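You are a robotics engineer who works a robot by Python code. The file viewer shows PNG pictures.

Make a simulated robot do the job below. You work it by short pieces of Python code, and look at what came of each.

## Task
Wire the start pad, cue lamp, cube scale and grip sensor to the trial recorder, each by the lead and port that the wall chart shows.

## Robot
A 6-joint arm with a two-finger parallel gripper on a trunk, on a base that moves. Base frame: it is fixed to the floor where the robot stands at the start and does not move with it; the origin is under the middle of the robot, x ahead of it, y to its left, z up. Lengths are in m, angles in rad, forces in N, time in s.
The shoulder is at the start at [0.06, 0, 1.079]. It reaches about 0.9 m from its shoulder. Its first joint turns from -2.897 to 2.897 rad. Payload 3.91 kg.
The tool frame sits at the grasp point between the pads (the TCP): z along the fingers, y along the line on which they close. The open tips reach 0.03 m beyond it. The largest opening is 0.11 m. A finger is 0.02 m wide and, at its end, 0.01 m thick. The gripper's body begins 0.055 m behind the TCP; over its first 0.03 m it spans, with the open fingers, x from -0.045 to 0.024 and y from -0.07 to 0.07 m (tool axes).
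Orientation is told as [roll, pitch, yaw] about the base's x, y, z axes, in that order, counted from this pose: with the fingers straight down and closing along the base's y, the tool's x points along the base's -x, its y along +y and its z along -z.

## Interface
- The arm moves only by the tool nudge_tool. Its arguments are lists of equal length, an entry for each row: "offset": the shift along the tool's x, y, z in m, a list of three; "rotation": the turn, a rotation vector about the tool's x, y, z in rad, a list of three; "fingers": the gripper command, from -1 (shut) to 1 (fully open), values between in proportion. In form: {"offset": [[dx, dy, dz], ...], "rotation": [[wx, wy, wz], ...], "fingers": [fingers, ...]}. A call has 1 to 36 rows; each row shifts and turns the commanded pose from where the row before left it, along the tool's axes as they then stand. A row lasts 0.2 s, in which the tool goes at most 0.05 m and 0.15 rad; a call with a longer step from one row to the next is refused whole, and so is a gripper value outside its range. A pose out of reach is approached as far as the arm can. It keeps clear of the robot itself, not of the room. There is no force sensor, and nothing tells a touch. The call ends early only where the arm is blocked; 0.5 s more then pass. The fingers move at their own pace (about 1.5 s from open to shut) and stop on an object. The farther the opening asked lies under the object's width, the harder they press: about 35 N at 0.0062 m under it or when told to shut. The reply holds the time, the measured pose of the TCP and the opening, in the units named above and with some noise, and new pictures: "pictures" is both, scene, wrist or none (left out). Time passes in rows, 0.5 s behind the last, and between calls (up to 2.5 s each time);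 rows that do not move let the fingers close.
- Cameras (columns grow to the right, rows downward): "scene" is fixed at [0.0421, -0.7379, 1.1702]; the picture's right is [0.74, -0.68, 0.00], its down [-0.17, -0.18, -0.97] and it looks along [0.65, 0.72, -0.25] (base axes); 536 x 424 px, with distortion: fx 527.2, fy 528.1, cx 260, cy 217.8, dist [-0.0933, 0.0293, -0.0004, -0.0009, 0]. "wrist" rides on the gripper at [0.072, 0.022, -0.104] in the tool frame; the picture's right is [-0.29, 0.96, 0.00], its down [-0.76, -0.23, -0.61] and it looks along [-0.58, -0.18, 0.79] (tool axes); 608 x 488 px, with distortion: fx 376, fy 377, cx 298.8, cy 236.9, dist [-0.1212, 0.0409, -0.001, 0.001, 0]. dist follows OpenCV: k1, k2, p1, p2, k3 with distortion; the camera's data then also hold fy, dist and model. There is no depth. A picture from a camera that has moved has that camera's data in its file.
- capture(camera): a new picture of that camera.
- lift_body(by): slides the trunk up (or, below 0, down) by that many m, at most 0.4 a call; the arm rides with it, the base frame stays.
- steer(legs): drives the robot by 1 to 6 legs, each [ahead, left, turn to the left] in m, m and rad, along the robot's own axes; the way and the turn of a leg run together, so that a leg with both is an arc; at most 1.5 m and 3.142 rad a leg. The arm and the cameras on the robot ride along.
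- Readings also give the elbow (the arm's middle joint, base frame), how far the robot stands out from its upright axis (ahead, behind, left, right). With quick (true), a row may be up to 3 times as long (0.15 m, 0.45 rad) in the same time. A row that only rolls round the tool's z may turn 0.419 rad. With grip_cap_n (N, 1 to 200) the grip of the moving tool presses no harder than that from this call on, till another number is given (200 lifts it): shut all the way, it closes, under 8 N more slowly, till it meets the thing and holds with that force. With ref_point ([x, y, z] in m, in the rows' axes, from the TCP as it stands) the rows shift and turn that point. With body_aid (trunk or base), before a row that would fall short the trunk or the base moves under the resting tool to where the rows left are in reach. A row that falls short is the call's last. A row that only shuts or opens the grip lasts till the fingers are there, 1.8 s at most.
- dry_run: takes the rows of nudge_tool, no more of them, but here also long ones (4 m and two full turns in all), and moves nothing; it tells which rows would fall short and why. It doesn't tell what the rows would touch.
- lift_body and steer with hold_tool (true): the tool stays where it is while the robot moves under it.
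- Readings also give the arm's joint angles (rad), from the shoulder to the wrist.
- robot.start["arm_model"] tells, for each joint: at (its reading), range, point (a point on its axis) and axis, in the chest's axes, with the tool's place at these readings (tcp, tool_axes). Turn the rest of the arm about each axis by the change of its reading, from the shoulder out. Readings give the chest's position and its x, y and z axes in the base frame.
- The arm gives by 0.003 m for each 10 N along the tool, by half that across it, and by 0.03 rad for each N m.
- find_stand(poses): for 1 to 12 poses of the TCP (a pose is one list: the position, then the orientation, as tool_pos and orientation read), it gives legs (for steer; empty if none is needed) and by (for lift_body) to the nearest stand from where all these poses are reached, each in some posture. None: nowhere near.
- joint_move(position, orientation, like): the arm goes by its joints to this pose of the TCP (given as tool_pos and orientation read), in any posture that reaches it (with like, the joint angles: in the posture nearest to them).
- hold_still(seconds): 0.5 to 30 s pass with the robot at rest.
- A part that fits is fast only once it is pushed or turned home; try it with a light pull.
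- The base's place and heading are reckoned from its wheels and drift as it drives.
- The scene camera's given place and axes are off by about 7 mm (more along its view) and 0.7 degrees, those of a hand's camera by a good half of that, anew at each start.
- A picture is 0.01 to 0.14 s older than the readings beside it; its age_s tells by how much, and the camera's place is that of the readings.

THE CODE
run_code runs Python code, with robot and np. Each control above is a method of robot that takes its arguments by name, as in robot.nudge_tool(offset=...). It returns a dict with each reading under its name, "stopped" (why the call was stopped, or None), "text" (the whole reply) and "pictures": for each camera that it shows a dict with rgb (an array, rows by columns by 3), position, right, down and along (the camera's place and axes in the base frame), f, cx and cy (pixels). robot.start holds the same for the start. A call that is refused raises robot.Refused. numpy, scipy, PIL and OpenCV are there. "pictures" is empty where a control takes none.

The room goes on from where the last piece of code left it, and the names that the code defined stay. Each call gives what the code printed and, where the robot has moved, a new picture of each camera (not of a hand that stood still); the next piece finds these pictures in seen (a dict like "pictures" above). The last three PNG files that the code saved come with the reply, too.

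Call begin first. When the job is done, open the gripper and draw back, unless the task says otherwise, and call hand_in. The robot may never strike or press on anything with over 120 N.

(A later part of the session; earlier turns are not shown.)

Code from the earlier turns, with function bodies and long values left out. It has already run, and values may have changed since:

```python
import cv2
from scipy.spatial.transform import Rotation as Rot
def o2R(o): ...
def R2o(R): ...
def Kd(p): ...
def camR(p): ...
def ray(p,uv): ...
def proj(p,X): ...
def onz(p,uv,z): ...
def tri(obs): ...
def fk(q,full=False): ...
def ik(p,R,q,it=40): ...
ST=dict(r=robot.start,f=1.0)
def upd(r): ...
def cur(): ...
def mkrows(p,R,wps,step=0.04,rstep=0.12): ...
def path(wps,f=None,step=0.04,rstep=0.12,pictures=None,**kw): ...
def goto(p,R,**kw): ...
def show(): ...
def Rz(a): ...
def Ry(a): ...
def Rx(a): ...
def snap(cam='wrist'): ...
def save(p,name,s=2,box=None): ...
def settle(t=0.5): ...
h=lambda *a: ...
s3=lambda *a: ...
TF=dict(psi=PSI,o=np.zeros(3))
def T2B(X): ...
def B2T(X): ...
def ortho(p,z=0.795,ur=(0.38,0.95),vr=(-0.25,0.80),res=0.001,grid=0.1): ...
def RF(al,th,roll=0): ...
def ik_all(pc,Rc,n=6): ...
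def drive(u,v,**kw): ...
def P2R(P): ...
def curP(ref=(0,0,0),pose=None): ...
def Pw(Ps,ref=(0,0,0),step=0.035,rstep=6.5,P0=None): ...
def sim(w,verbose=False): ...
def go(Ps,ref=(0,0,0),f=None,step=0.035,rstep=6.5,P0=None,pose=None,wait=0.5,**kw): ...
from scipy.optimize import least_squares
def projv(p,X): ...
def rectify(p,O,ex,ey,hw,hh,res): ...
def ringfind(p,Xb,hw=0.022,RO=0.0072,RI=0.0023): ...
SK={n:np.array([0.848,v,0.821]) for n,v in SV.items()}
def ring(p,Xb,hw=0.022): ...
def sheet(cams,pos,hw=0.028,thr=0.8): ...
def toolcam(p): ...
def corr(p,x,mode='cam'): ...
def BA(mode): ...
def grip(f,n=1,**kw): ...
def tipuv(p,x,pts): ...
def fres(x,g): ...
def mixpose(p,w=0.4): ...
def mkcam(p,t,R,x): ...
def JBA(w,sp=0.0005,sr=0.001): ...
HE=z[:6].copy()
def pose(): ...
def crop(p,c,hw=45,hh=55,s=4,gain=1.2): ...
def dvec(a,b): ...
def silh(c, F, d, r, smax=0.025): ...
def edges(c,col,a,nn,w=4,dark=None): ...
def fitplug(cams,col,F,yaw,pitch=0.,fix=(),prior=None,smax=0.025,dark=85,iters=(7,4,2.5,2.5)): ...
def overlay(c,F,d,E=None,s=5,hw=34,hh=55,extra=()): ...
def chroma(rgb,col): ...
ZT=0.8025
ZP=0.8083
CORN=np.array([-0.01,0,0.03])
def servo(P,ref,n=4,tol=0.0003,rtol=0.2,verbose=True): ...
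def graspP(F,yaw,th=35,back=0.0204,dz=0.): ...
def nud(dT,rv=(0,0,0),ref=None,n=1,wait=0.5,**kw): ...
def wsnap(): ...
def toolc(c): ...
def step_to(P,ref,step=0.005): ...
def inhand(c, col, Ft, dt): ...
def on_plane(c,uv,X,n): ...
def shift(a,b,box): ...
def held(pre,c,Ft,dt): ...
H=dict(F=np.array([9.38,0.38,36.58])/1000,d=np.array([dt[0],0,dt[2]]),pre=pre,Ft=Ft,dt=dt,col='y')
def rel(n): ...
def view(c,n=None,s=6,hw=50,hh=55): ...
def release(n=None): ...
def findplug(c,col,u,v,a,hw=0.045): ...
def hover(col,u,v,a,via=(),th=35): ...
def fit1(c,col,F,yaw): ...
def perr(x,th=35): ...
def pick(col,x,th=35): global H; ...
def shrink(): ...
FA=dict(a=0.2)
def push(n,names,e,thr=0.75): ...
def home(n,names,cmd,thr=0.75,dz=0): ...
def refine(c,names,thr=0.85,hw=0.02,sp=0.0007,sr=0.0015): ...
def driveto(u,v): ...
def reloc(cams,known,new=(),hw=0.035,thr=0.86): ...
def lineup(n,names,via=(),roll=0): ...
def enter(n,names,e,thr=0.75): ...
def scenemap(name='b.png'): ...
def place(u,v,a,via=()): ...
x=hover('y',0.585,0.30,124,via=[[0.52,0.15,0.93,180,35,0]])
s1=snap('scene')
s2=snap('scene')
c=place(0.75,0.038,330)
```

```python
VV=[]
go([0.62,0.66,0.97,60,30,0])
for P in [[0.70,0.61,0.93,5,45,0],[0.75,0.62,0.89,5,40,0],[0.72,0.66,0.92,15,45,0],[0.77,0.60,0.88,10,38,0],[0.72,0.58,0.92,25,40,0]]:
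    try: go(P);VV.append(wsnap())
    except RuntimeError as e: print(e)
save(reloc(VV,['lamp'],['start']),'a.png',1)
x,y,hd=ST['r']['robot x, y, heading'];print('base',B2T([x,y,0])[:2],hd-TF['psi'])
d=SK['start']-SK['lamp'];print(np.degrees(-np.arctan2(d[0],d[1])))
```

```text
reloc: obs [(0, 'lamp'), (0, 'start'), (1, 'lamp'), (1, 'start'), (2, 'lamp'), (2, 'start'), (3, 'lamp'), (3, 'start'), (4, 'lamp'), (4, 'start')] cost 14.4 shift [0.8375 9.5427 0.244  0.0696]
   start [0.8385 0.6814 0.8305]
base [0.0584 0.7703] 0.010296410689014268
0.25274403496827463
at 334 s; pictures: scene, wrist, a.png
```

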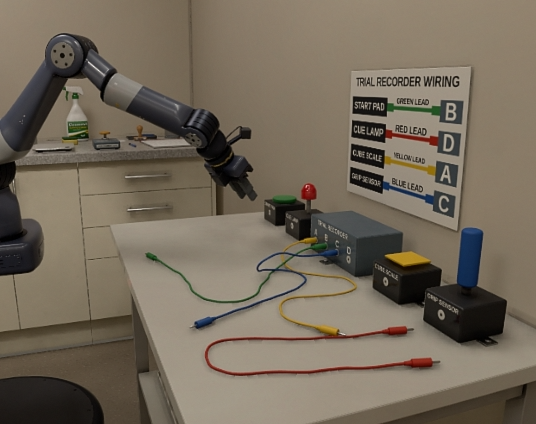

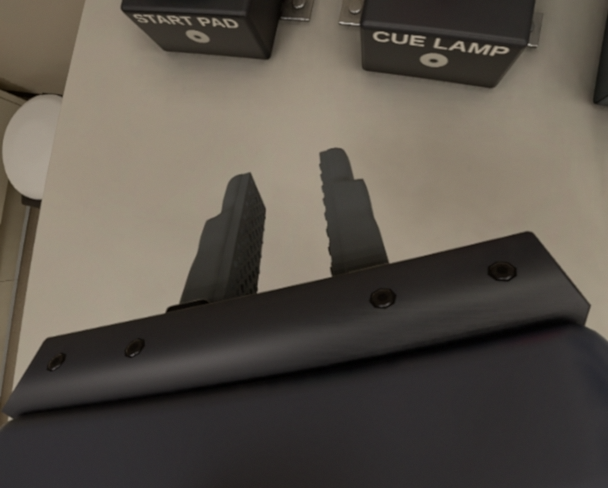

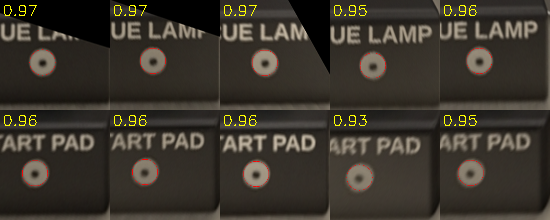

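```python
x=hover('g',0.468,0.495,108,via=[[0.58,0.56,0.94,70,35,0]]);pick('g',x);shrink()
```

```text
blob len 31.4 mm [0.4712 0.482 ] 110.31604736563176
  fit [0.4712 0.4818 0.808 ] yaw 109.92 r 5.598 rms 0.18 n 38
  fit [0.4713 0.4815 0.808 ] yaw 109.78 r 5.706 rms 0.17 n 38
  fit [0.471  0.4819 0.808 ] yaw 110.12 r 5.738 rms 0.17 n 38
  to go [-0.94  0.73 -3.63  0.03 -0.11 -0.12]
  fit [0.4705 0.4819 0.808 ] yaw 109.91 r 5.781 rms 0.17 n 38
  to go [-0.02  0.2   0.28 -0.23  0.17  0.18]
  in tool [ 9.8627  0.1432 37.5166] [0.8209 0.004  0.5711]
  opening 0.0106
shift front [0.96 0.03] 0.99 tip [ 1.06 -0.31] 0.99
  held [ 9.759   0.5394 37.4444]
shift front [-0.02  0.26] 0.91 tip [-0.02  0.02] 0.97
  lifted [ 9.6748  0.5043 37.3858] 0.0106
  h 5.173666731470859 -> 5.336833365735429
at 345 s; pictures: scene, wrist, a.png
```

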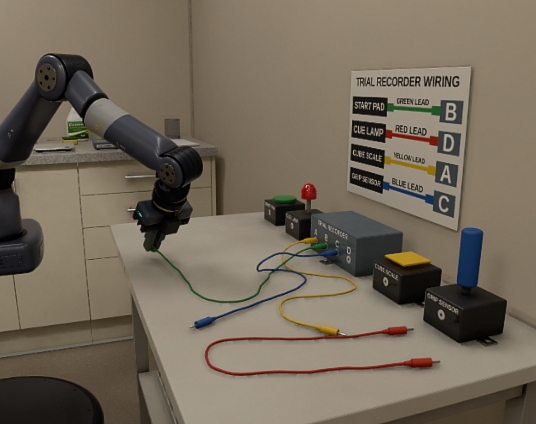

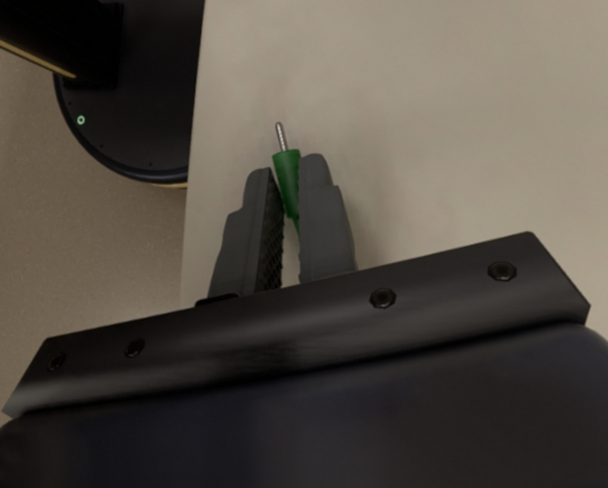

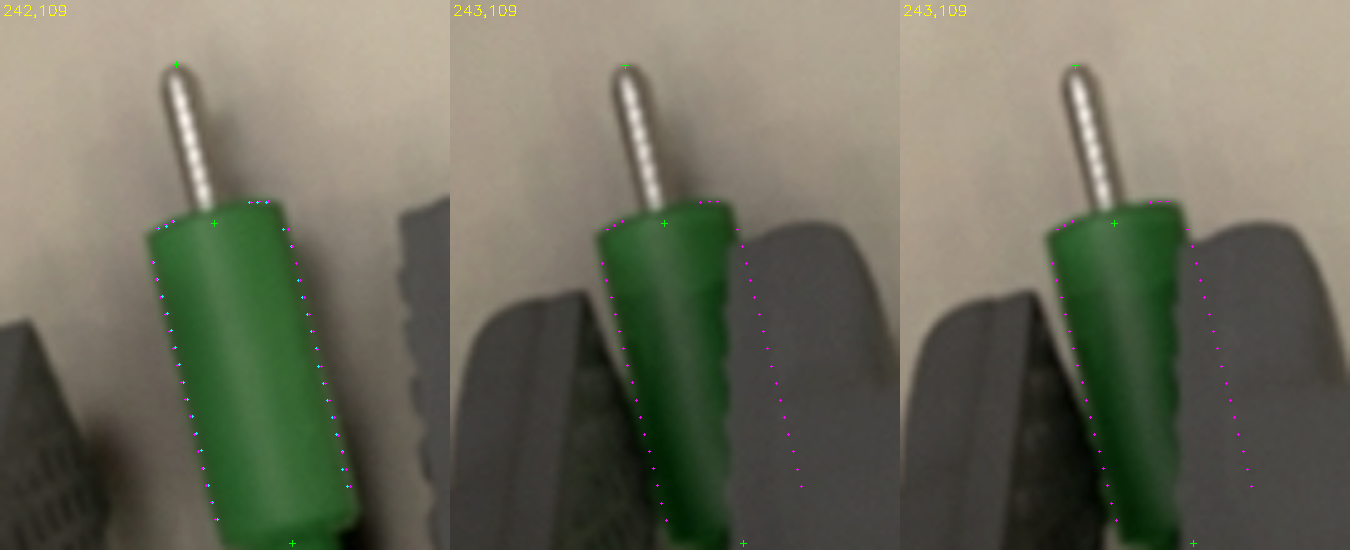

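```python
FA['a']=0.25;OFF=np.array([-0.3,0.8])
e=lineup('start',['start','lamp'],via=[[0.52,0.60,0.84,80,35,0],[0.64,0.68,0.84,40,35,0],[0.76,0.685,0.84,8,35,0]])
```

```text
rings start:0.97 corr [0.5 1.3 0.4] cost 4.3  tip rel. to start [-24.38   1.55   2.82   0.33  34.94  -0.11]
shift front [0.24 0.  ] 0.9 tip [-0.01  0.83] 0.55
  slip [-0.0244  0.0988 -0.017 ]
  rings start:0.96 corr [-0.1  0.9  0.1] cost 1.7  tip rel. to start [-9.9   0.74  0.78  0.32 34.93 -0.12]
  rings start:0.95 corr [-0.3  0.4 -0. ] cost 0.6  tip rel. to start [-5.32 -0.07  1.82  0.35 34.93 -0.08]
  rings start:0.93 corr [-0.2  0.6  0. ] cost 1.0  tip rel. to start [-3.64 -1.15  0.42  0.35 34.92 -0.13]
at 357 s; pictures: scene, wrist, a.png
```

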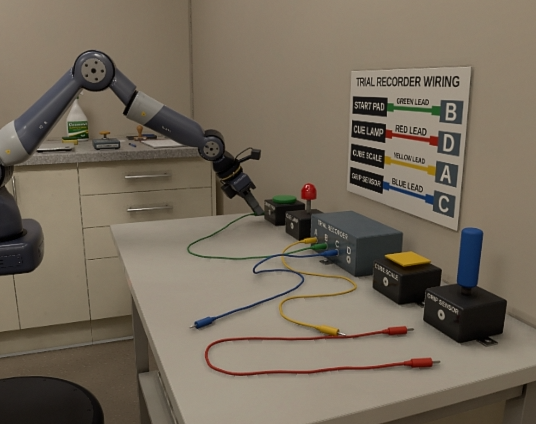

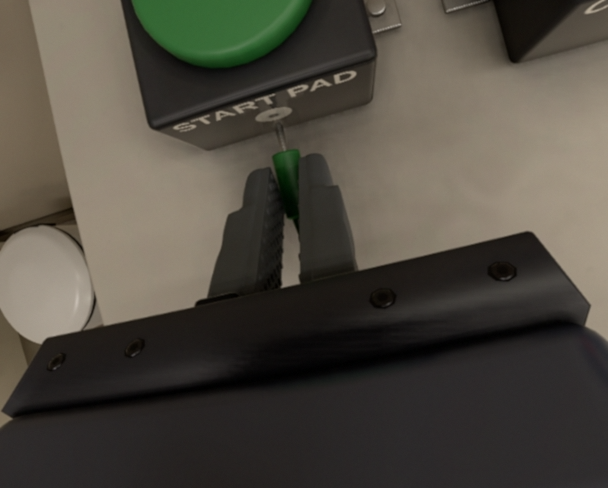

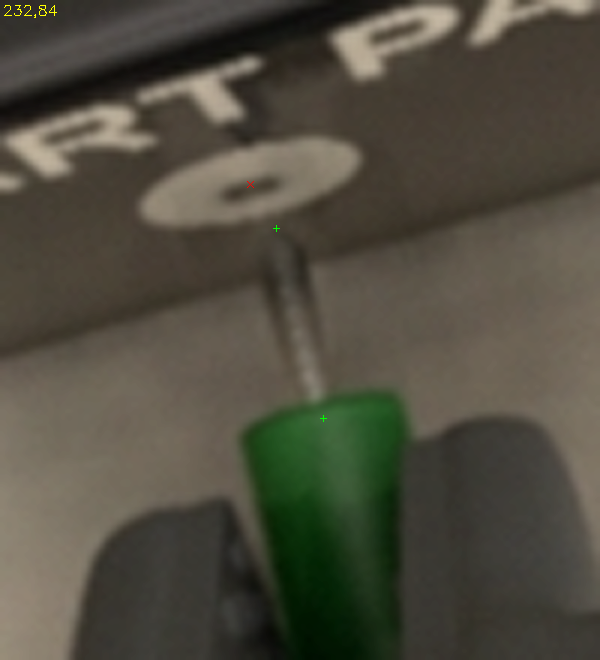

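```python
PT_={}
def addpatch(name,c,X,hw=0.011,hh=0.0075):
    ex=-Rz(TF['psi'])[:,1];PT_[name]=rectify(c,T2B(X),ex,[0,0,-1],hw,hh,0.00025).astype('f').mean(2);SK[name]=np.array(X)
def feat(c,n,hw):
    if n not in PT_: return ring(c,T2B(SK[n]),hw)[:2]
    T=PT_[n];res=0.00025;ex=-Rz(TF['psi'])[:,1];ey=np.array([0,0,-1.]);Xb=T2B(SK[n])
    g=rectify(c,Xb,ex,ey,(T.shape[1]//2)*res+0.004,(T.shape[0]//2)*res+0.011,res).astype('f').mean(2)
    m=cv2.matchTemplate(g,T,cv2.TM_CCOEFF_NORMED);j,i=np.unravel_index(m.argmax(),m.shape);s=m[j,i];di=dj=0
    if 0<i<m.shape[1]-1 and 0<j<m.shape[0]-1:
        di=0.5*(m[j,i-1]-m[j,i+1])/(m[j,i-1]-2*s+m[j,i+1]);dj=0.5*(m[j-1,i]-m[j+1,i])/(m[j-1,i]-2*s+m[j+1,i])
    else: s=0
    return projv(c,Xb+(i+di-(m.shape[1]-1)/2)*res*ex+(j+dj-(m.shape[0]-1)/2)*res*ey),s
def refine(c,names,thr=0.85,hw=0.02,sp=0.0007,sr=0.0015):
    ob=[]
    for n in names:
        uv0=projv(c,T2B(SK[n]))
        if not(22<uv0[0]<586 and 14<uv0[1]<300): continue
        uv,s=feat(c,n,hw)
        if s>(0.6 if n in PT_ else thr): ob.append((n,uv,s))
    def mk(z): return mkcam(c,c['t']+z[:3],Rot.from_rotvec(z[3:]).as_matrix()@c['R'],HE)
    def res(z):
        k=mk(z);return np.concatenate([(projv(k,T2B(SK[n]))-uv)/(0.2 if n in PT_ else 0.12) for n,uv,s in ob]+[z[:3]/sp,z[3:]/sr])
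    r=least_squares(res,np.zeros(6),x_scale=0.001);k=mk(r.x)
    print('  feats',' '.join('%s:%.2f'%(n,s) for n,uv,s in ob),'corr',(Rz(-TF['psi'])@r.x[:3]*1000).round(1),'cost %.1f'%(2*r.cost),end='')
    ST['w']=k;return k
def labels(n,c,dv=0.026,dz=0.0175):
    addpatch(n+'L',c,SK[n]+[0,dv,dz]);addpatch(n+'R',c,SK[n]+[0,-dv,dz]);return [n+'L',n+'R']
LB=labels('start',ST['w'])
save(np.hstack([PT_[k] for k in LB]).astype('u1'),'c.png',3)
e=enter('start',LB,e)
```

```text
feats startL:0.98 startR:0.99 corr [-0.2  0.2  0.5] cost 1.0  tip rel. to start [ 1.41 -0.45  0.9   0.38 34.95 -0.05]
  feats startL:0.97 startR:0.98 corr [-0.6  1.   0.4] cost 3.4  tip rel. to start [ 5.32 -0.38  1.05  0.32 34.93 -0.12]
at 359 s; pictures: scene, wrist, c.png, b.png
```

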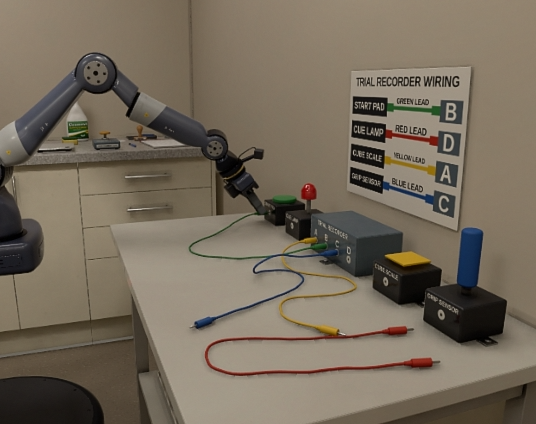

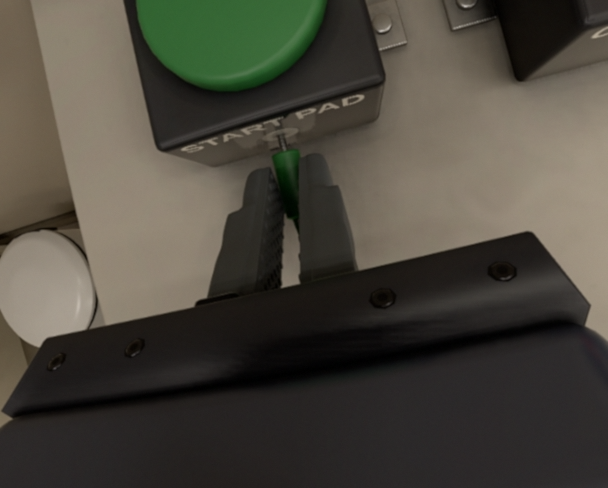

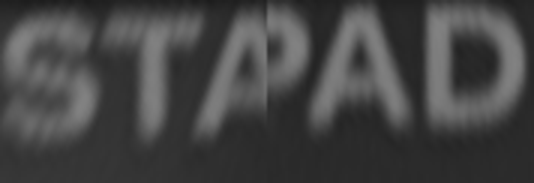

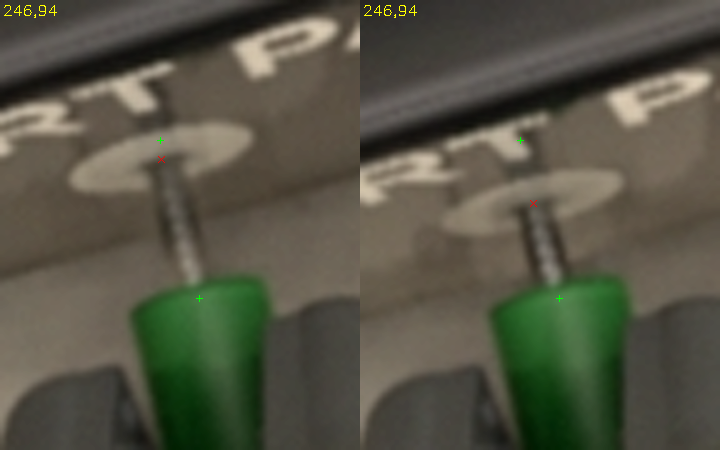

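```python
e=home('start',LB,5.5)
```

```text
feats startL:0.96 startR:0.98 corr [-0.1  0.6  0.7] cost 1.8cmd 10.0  tip rel. to start [ 8.07 -0.15  0.44  0.17 34.74 -0.23]
  feats startL:0.94 startR:0.97 corr [0.2 0.8 0.5] cost 4.1cmd 15.0  tip rel. to start [ 9.78 -0.06 -0.33  0.38 34.07  0.25]
  feats startL:0.91 startR:0.96 corr [-0.1  1.8  0.7] cost 8.6cmd 18.5  tip rel. to start [13.55 -0.06 -0.16  0.35 34.12  0.29]
  feats startL:0.88 startR:0.94 corr [0.4 1.8 0.4] cost 8.2cmd 21.0  tip rel. to start [13.63 -0.09 -0.07  0.41 33.51  0.34]
  feats startL:0.91 startR:0.96 corr [0.1 1.8 0.3] cost 8.1cmd 15.0  tip rel. to start [13.64 -0.07 -0.05  0.43 34.52  0.28]
  feats startL:0.91 startR:0.96 corr [0.6 1.4 0.3] cost 5.5cmd 12.5  tip rel. to start [13.49 -0.11  0.06  0.22 34.6   0.15]
at 367 s; pictures: scene, wrist, a.png
```

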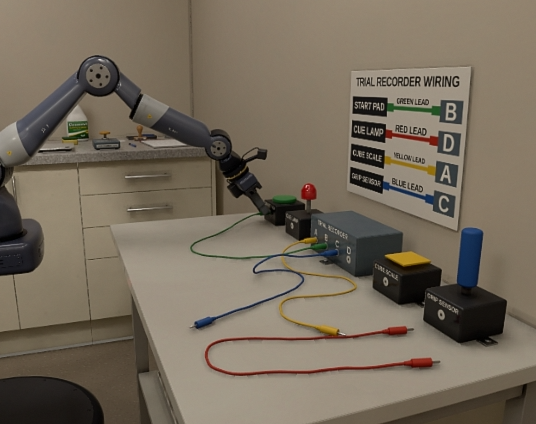

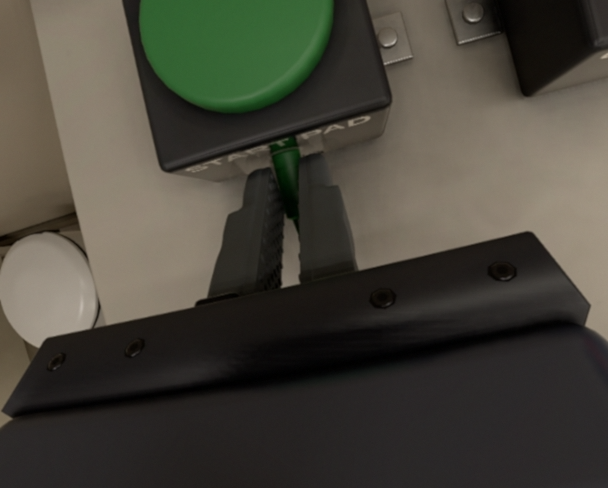

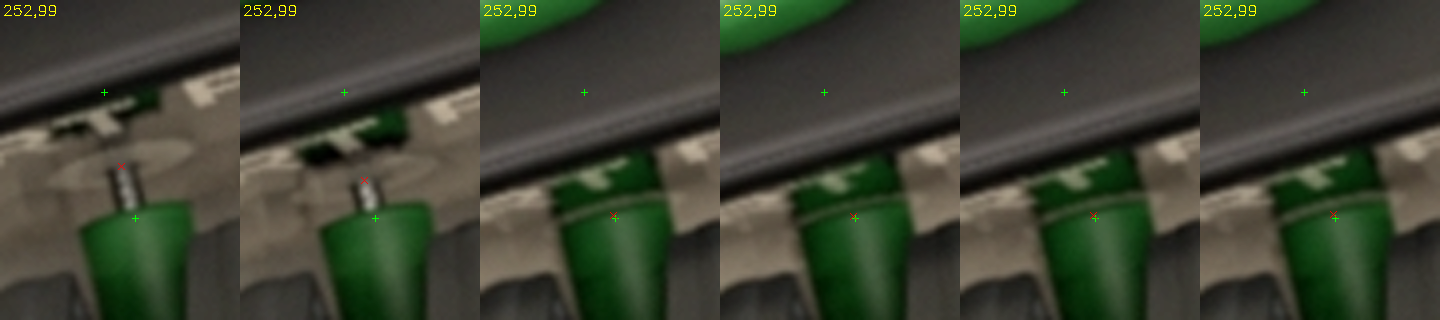

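```python
nud([0.0025,0,0],n=2);c=release();save(c,'a.png',2,(130,0,480,300))
go([[0.70,0.70,0.96,15,35,0],[0.56,0.76,1.03,120,10,0],[0.55,0.77,1.03,250,10,0],[0.60,0.80,1.0,330,35,0]])
driveto(0.06,0.02);VV=[]
for P in [[0.68,0.17,0.94,355,42,0],[0.74,0.18,0.91,355,38,0],[0.70,0.10,0.93,350,42,0],[0.69,0.02,0.93,340,42,0],[0.73,0.0,0.91,335,38,0]]:
    try: go(P);VV.append(wsnap())
    except RuntimeError as e: print(e)
save(reloc(VV,['D','scale'],['grip']),'c.png',1)
x,y,hd=ST['r']['robot x, y, heading'];print('base',B2T([x,y,0])[:2],hd-TF['psi'])
```

```text
base [0.0633 0.0047] -0.0027035893109857434
reloc: obs [(0, 'D'), (1, 'D'), (1, 'scale'), (2, 'D'), (2, 'scale'), (3, 'scale'), (4, 'scale'), (4, 'grip')] cost 4.0 shift [  0.1049 -11.6082  -0.1928   1.0794]
   grip [ 0.8422 -0.0503  0.8305]
base [0.0587 0.0163] -0.003782972912848792
at 396 s; pictures: scene, wrist, a.png, c.png
```

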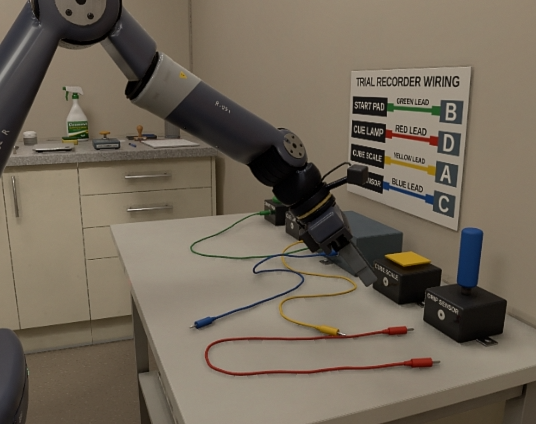

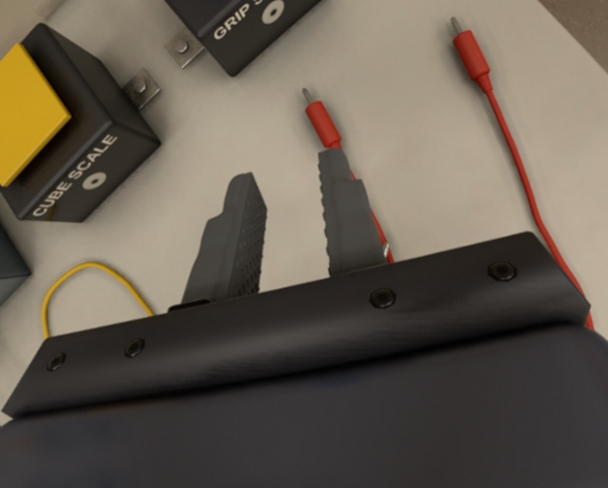

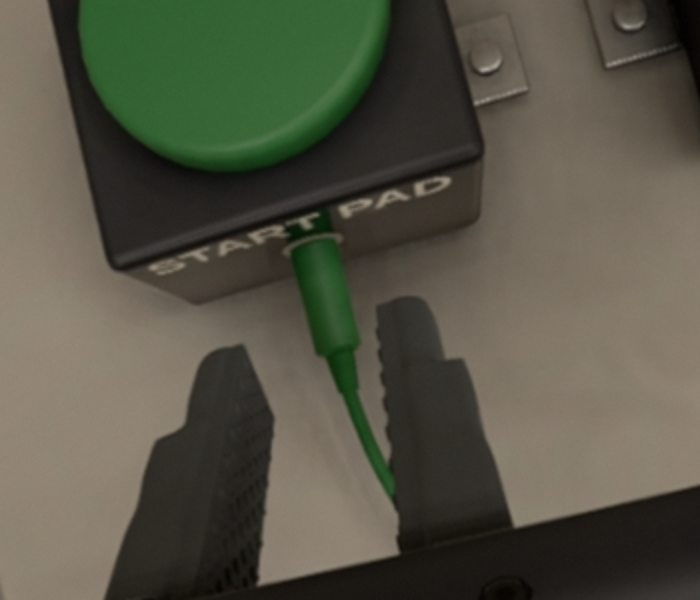

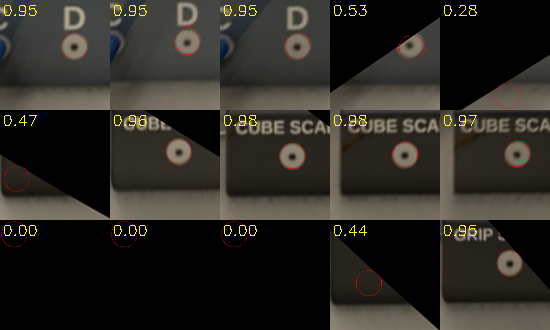

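```python
c=VV[-1];c=mkcam(c,c['t'],c['R'],HE)
G=B2T(onz(c,(313,104),ZP));print(G)
x=hover('r',G[0],G[1],345);pick('r',x);shrink();show()
```

```text
[ 0.7895 -0.0349  0.8082]
  blob len 30.7 mm [ 0.7888 -0.034 ] -11.110086202590061
  fit [ 0.7879 -0.0339  0.8082] yaw -11.20 r 5.725 rms 0.15 n 38
  fit [ 0.7873 -0.0352  0.8082] yaw -11.59 r 5.711 rms 0.17 n 38
  fit [ 0.7877 -0.0342  0.8082] yaw -11.62 r 5.729 rms 0.18 n 38
  to go [ 0.26 -1.14 -3.49  0.01 -0.03  0.01]
  fit [ 0.7884 -0.0345  0.8082] yaw -11.63 r 5.825 rms 0.23 n 38
  to go [-0.07  0.38  0.63 -0.01  0.01  0.07]
  in tool [ 9.8799 -0.3467 36.9301] [0.8192 0.0001 0.5735]
  opening 0.0108
shift front [ 1.54 -1.08] 0.98 tip [ 1.68 -1.19] 0.99
  held [10.0952  0.4059 37.0808]
shift front [-0.48  0.67] 0.86 tip [-0.17 -0.02] 0.9
  lifted [ 9.9161  0.135  36.9554] 0.0108
  h 5.723261772083333 -> 5.611630886041667
t 405.5 pos [0.692, -0.3161, 0.8511] ori [0.001, 0.611, 2.559] open 0.0108 q [0.037, 0.895, 0.0, 1.257, -0.243, 0.396, -2.784] base [0.0574, -0.014, -0.385] chest [0.0545, -0.0117, 0.9789]
at 406 s; pictures: scene, wrist, a.png
```

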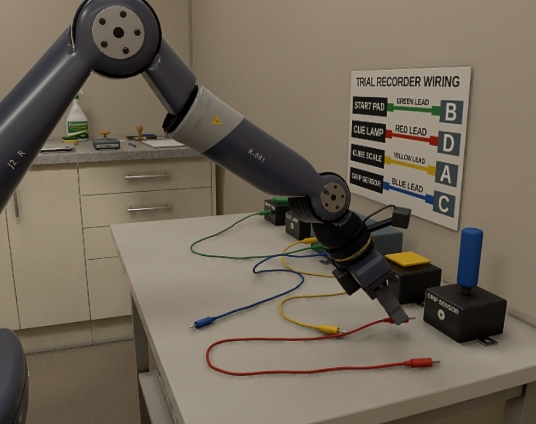

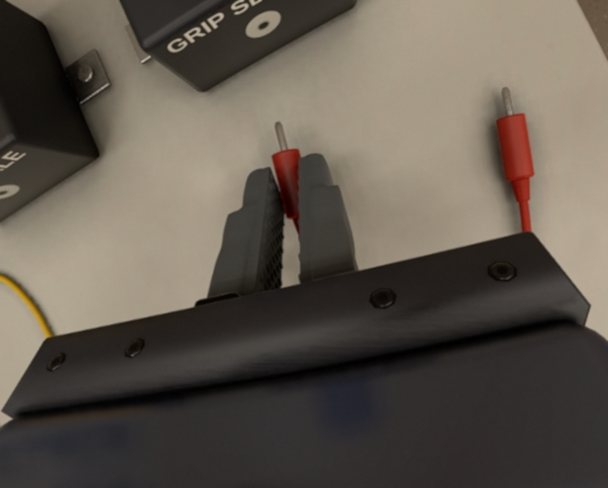

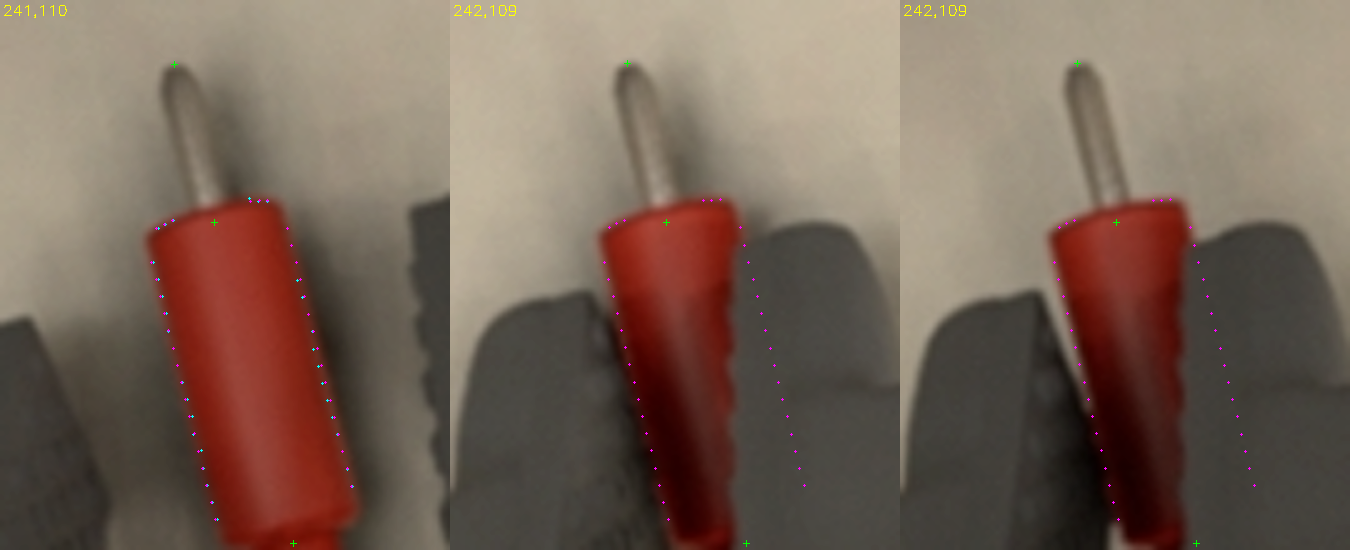

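```python
go([[0.79,-0.065,0.83,343,35,0],[0.76,-0.06,0.88,343,35,0],[0.74,-0.02,0.95,345,35,0]],H['tip'],step=0.012,rstep=5);s1=snap('scene')
save(s1['rgb'][200:400,180:460],'a.png',4)
```

```text
at 410 s; pictures: scene, wrist, a.png
```

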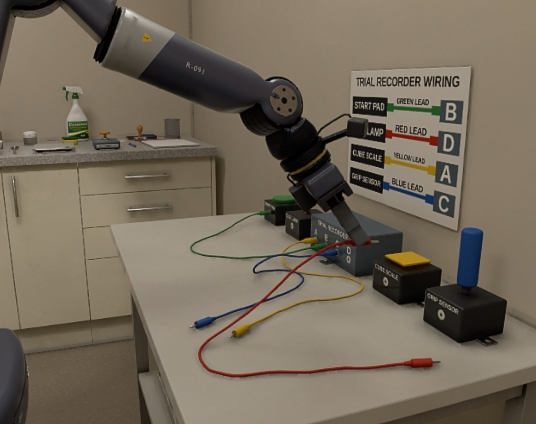

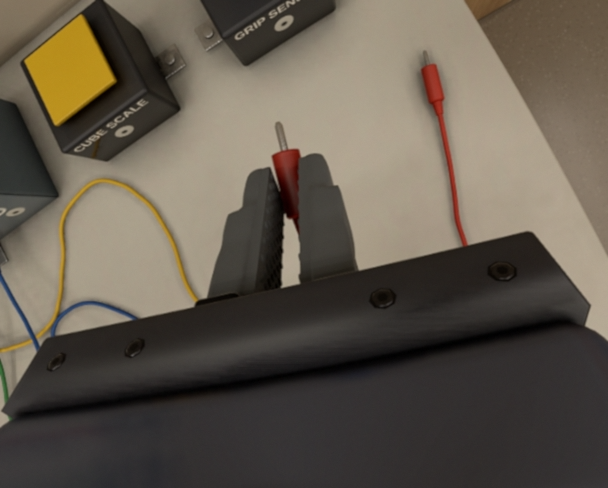

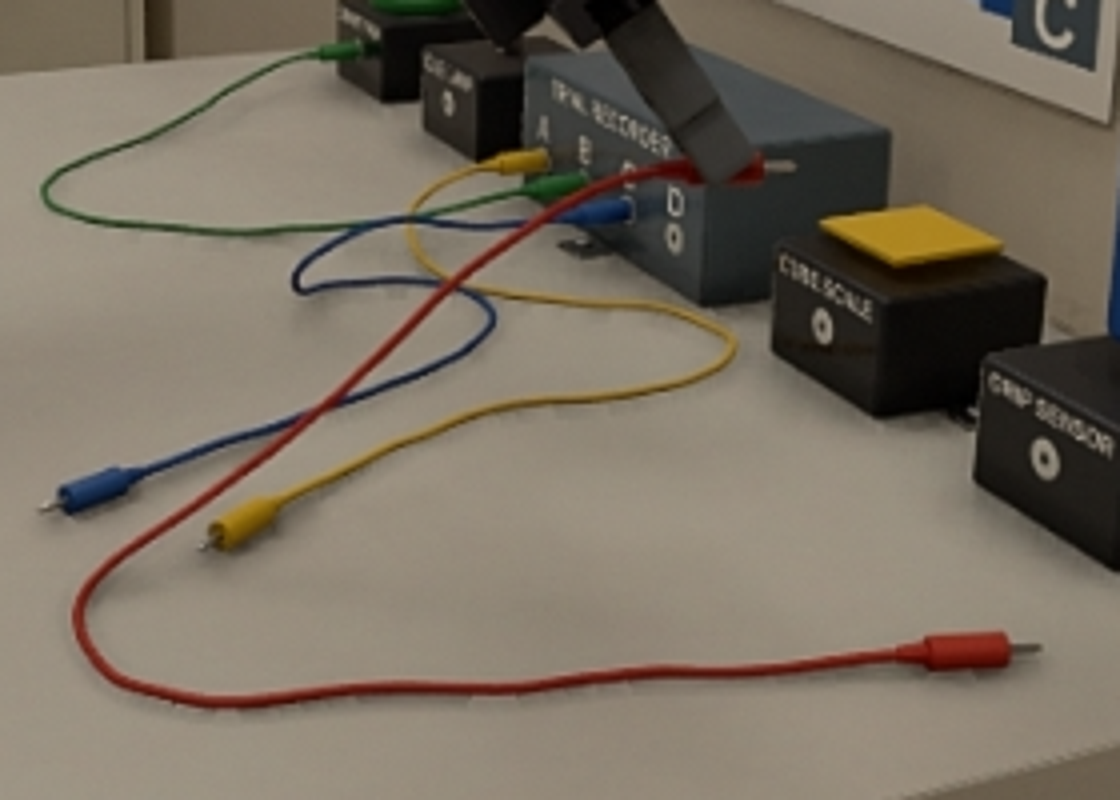

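```python
FA['a']=0.25
e=lineup('D',['D','scale'],via=[[0.75,0.12,0.94,352,35,0],[0.79,0.235,0.88,360,35,0]])
addpatch('recL',ST['w'],SK['D']+[0,0.040,0.037],0.012,0.007);addpatch('recD',ST['w'],SK['D']+[0,0.0,0.019],0.009,0.009);addpatch('recC',ST['w'],SK['D']+[0,0.05,0.019],0.009,0.009)
save(np.hstack([cv2.resize(PT_[k],(90,70)) for k in ['recL','recD','recC']]).astype('u1'),'c.png',2)
```

```text
feats D:0.95 corr [-0.1  1.1  0.2] cost 2.8  tip rel. to D [-21.47  -1.5    1.88 359.96  34.87   0.05]
shift front [-0.31  0.52] 0.89 tip [ 0.05 -0.24] 0.87
  slip [-0.1458 -0.1855 -0.1021]
  feats D:0.94 corr [ 0.2 -0.2  0. ] cost 0.2  tip rel. to D [ -9.16  -0.46   0.59 360.52  35.34   0.22]
  feats D:0.92 corr [0.7 0.4 0.3] cost 1.5  tip rel. to D [ -5.92   0.24   1.99 360.46  35.21   0.18]
  feats D:0.90 corr [0.  0.7 0.1] cost 1.0  tip rel. to D [ -3.27  -0.71   1.59 360.47  35.24   0.15]
at 419 s; pictures: scene, wrist, a.png, c.png
```

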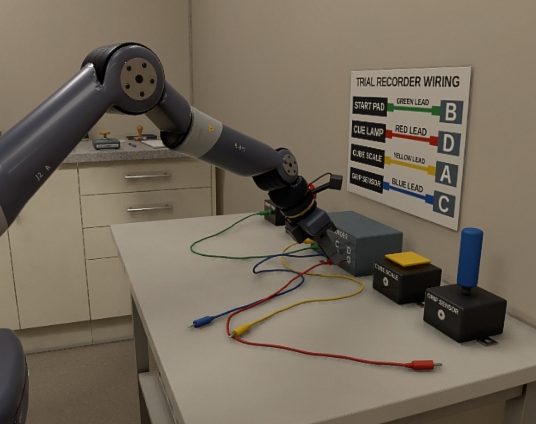

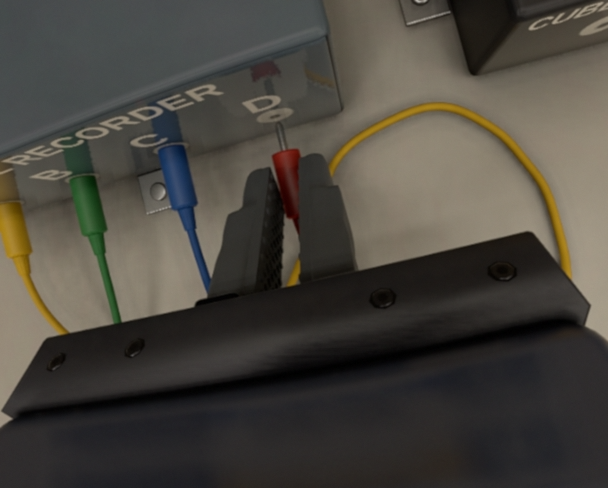

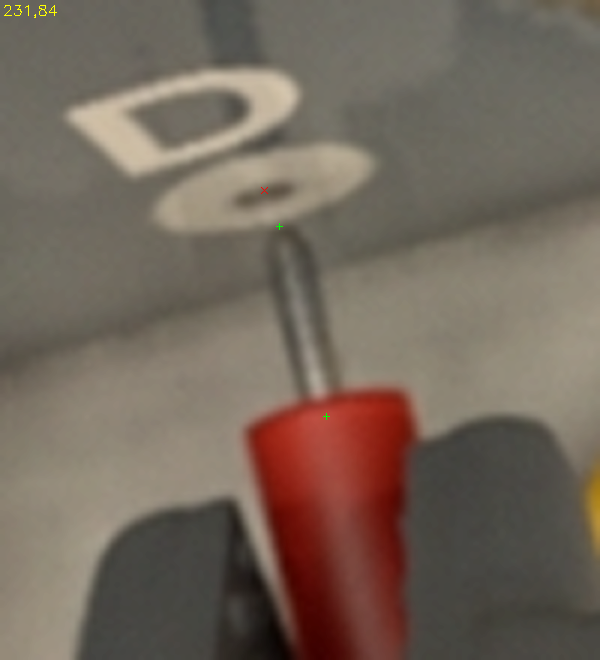

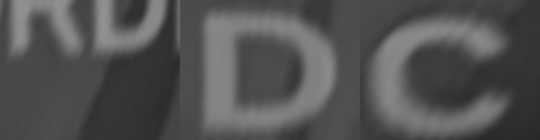

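```python
addpatch('recL',ST['w'],SK['D']+[0,0.030,0.043],0.012,0.008)
LB=['recL','recC']
e=enter('D',LB,e)
if e[0]>2.8: e=home('D',LB,5.5)
```

```text
feats recL:0.98 recC:0.98 corr [-0.9  0.7  0.1] cost 2.6  tip rel. to D [  2.1   -0.06   2.15 360.72  35.36   0.32]
  feats recL:0.98 recC:0.99 corr [0.8 0.4 0.4] cost 2.1  tip rel. to D [  3.67  -0.     1.81 360.61  35.29   0.32]
  feats recL:0.97 recC:0.98 corr [0.1 0.7 0.2] cost 1.4cmd 10.0  tip rel. to D [  7.1   -0.06   2.1  360.55  35.17   0.32]
  feats recL:0.95 recC:0.96 corr [-0.3  1.4  0.6] cost 5.1cmd 15.0  tip rel. to D [ 11.78   0.24   1.14 360.48  34.81   0.17]
  feats recL:0.94 recC:0.95 corr [0.2 0.4 0.2] cost 0.7cmd 18.5  tip rel. to D [ 13.51   0.16   1.21 360.4   34.49   0.1 ]
  feats recL:0.93 recC:0.94 corr [-0.6  0.5  0.2] cost 1.6cmd 21.0  tip rel. to D [ 13.57  -0.02   1.7  360.43  34.44   0.06]
  feats recL:0.95 recC:0.96 corr [ 0.4 -0.3 -0. ] cost 0.6cmd 15.0  tip rel. to D [ 13.61   0.28   1.02 360.4   35.13   0.19]
  feats recL:0.94 recC:0.96 corr [ 0.9 -0.5 -0. ] cost 2.2cmd 12.5  tip rel. to D [ 13.46   0.27   1.01 360.51  35.7    0.36]
at 430 s; pictures: scene, wrist, b.png, a.png
```

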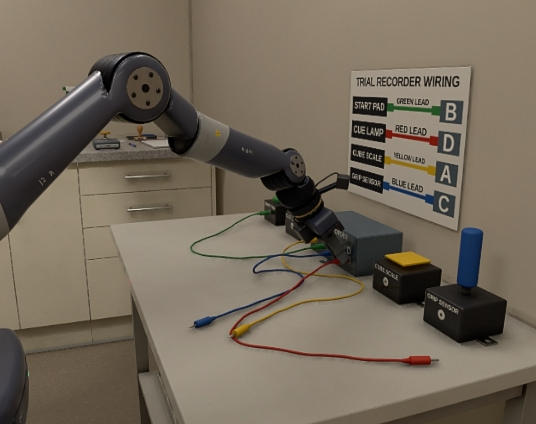

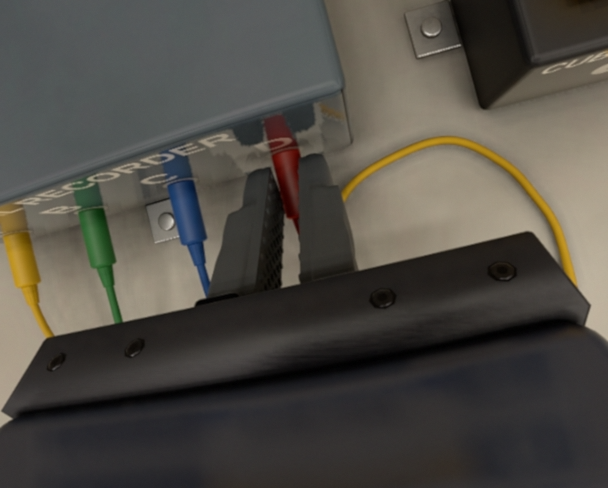

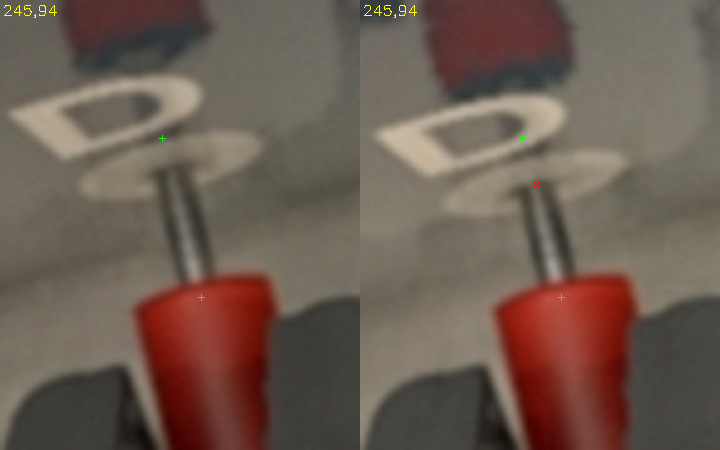

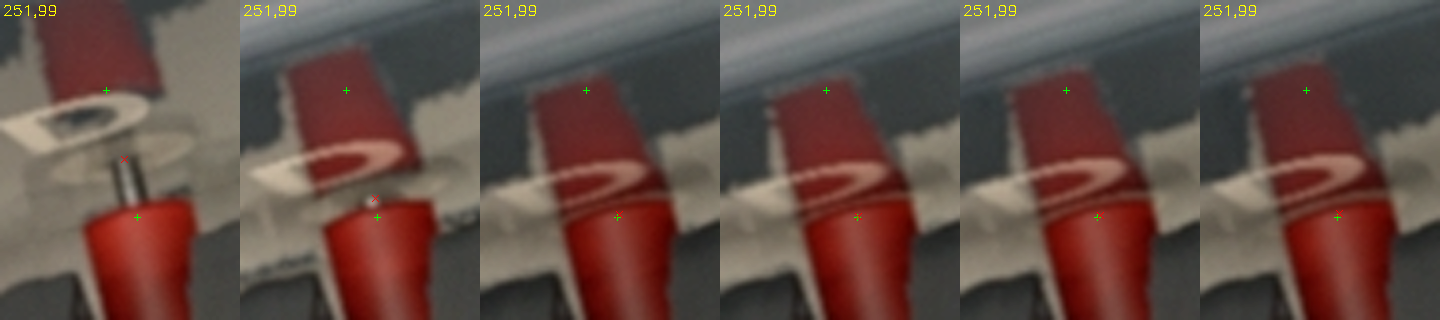

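```python
nud([0.0025,0,0],n=2);c=release();save(c,'a.png',2,(0,0,480,300))
go([[0.70,0.22,0.96,350,35,0],[0.58,0.14,1.05,300,10,0]]);scenemap();c=wsnap();save(c,'c.png',2,(0,0,608,300))
```

```text
at 437 s; pictures: scene, wrist, a.png, b.png, c.png
```

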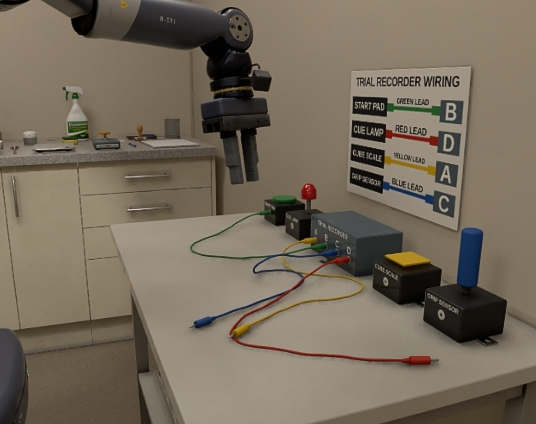

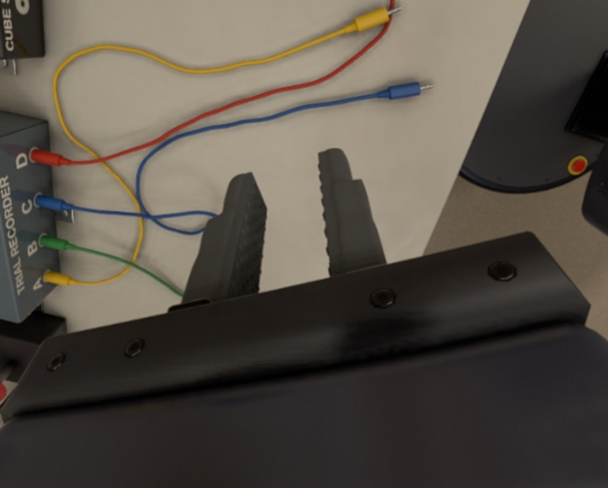

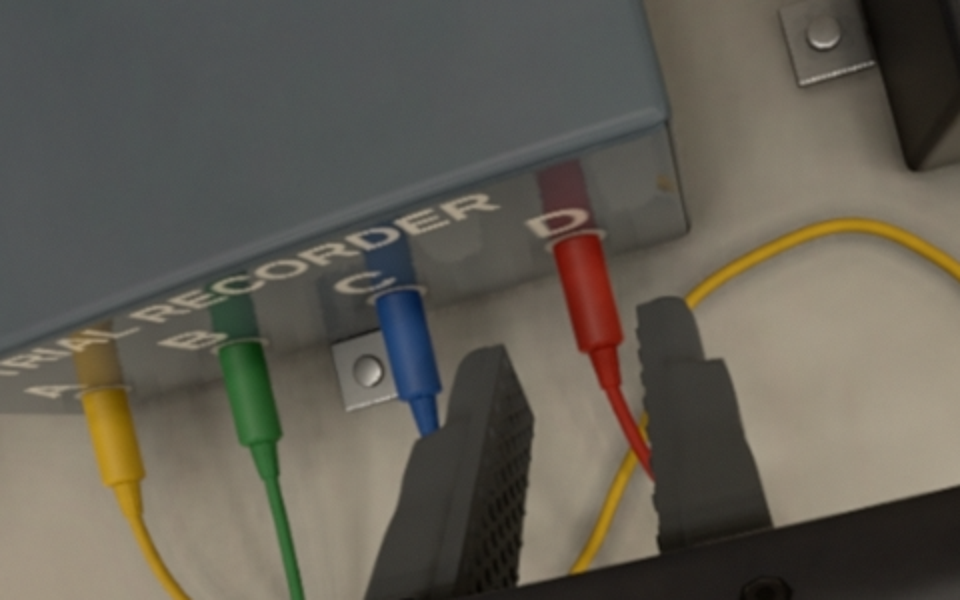

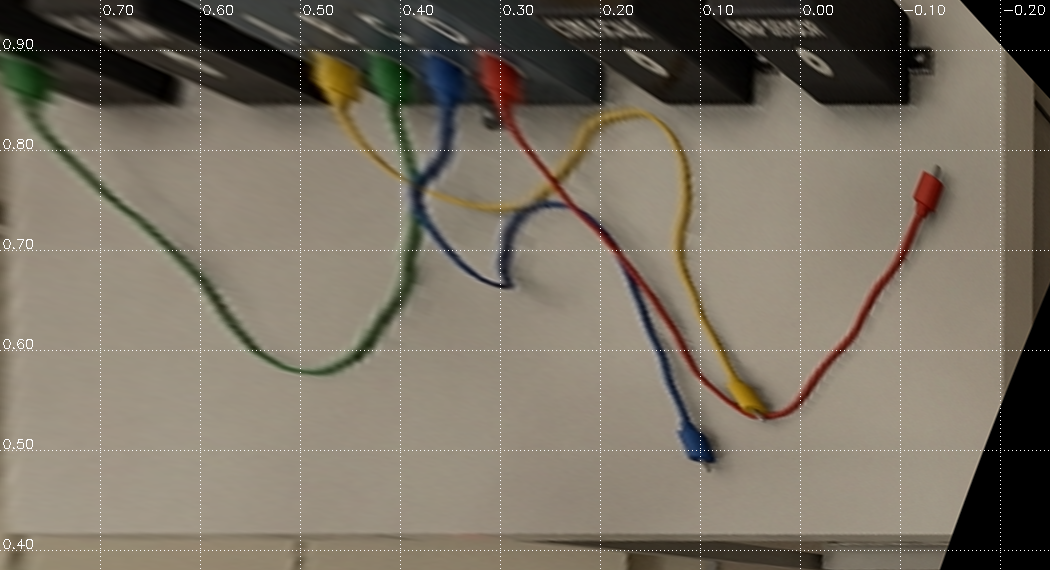

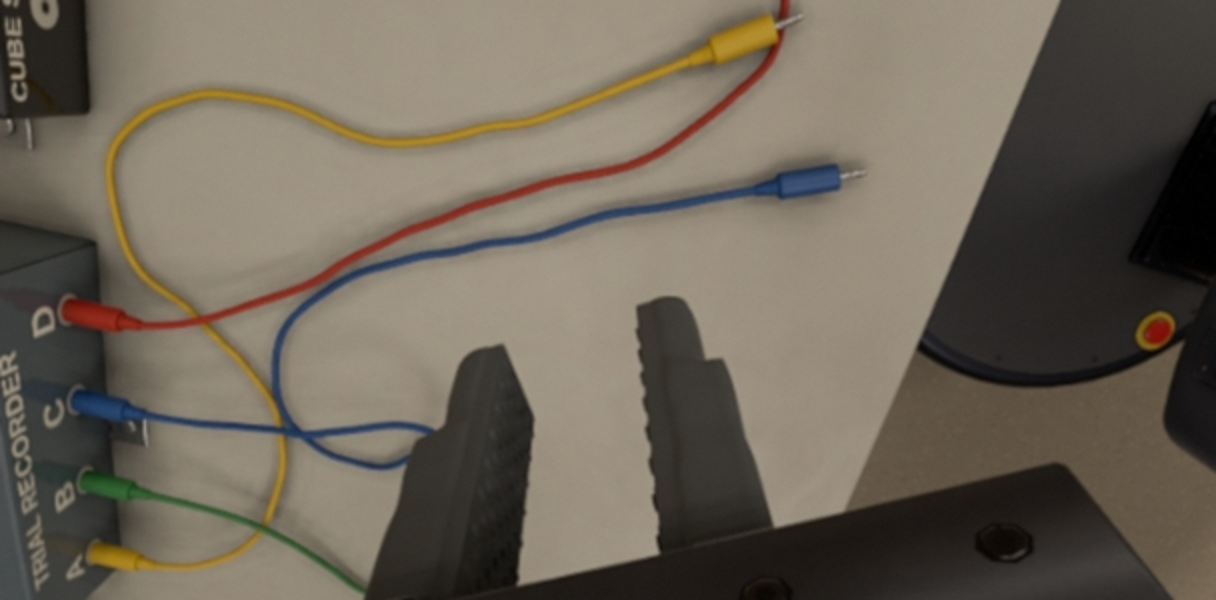

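```python
go([0.70,-0.08,0.90,315,35,0]);c=wsnap()
F,yaw=findplug(c,'r',0.75,-0.115,-25,0.05);x,E=fit1(c,'r',F,yaw)
print(sim(Pw([graspP(x[:3],x[3],dz=0.02),graspP(x[:3],x[3])],CORN),True))
```

```text
blob len 33.1 mm [ 0.766  -0.1255] -19.380114452666117
  fit [ 0.7636 -0.1246  0.8082] yaw -19.43 r 5.754 rms 0.11 n 38
(True, array([ 0.177 ,  0.9067,  0.    ,  1.309 , -0.2774,  0.332 , -2.749 ]), np.float64(0.29331732418437984))
at 439 s; pictures: scene, wrist
```

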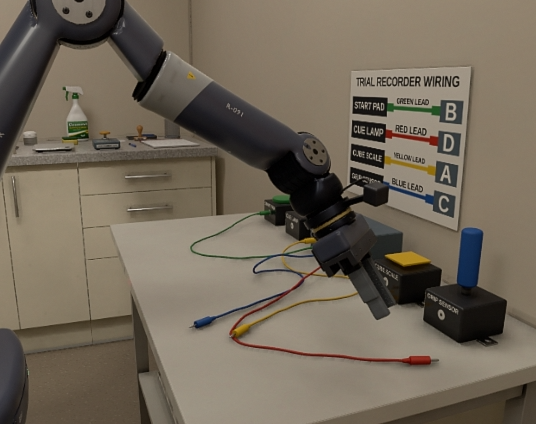

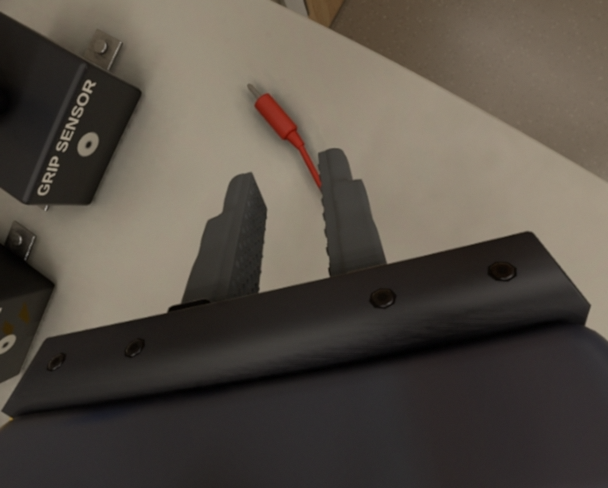

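```python
go(graspP(x[:3],x[3],dz=0.016),CORN,step=0.012,rstep=3);c=wsnap();x,E=fit1(c,'r',x[:3],x[3])
pick('r',x);shrink()
go([[0.70,-0.14,0.83,320,35,0],[0.60,-0.16,0.835,285,35,0]],H['tip'],step=0.012,rstep=4);s1=snap('scene')
save(s1['rgb'][220:420,150:430],'b.png',4)
```

```text
fit [ 0.7633 -0.1259  0.8082] yaw -19.48 r 5.711 rms 0.16 n 38
  fit [ 0.7621 -0.1262  0.8082] yaw -19.94 r 5.754 rms 0.22 n 38
  to go [-0.12 -0.09 -2.72 -0.56 -0.25  0.05]
  fit [ 0.7624 -0.1256  0.8082] yaw -19.86 r 5.777 rms 0.25 n 38
  to go [ 0.24  0.18  0.13 -0.01 -0.21 -0.43]
  in tool [ 9.8164 -0.2901 37.5885] [0.8171 0.0001 0.5765]
  opening 0.0107
shift front [ 1.12 -0.99] 0.98 tip [ 1.24 -1.09] 0.99
  held [10.042   0.2817 37.7477]
shift front [-0.12  0.46] 0.86 tip [-0.12  0.03] 0.93
  lifted [ 9.8995  0.1847 37.6472] 0.0107
  h 5.223785319446367 -> 5.361892659723183
at 452 s; pictures: scene, wrist, a.png, b.png
```

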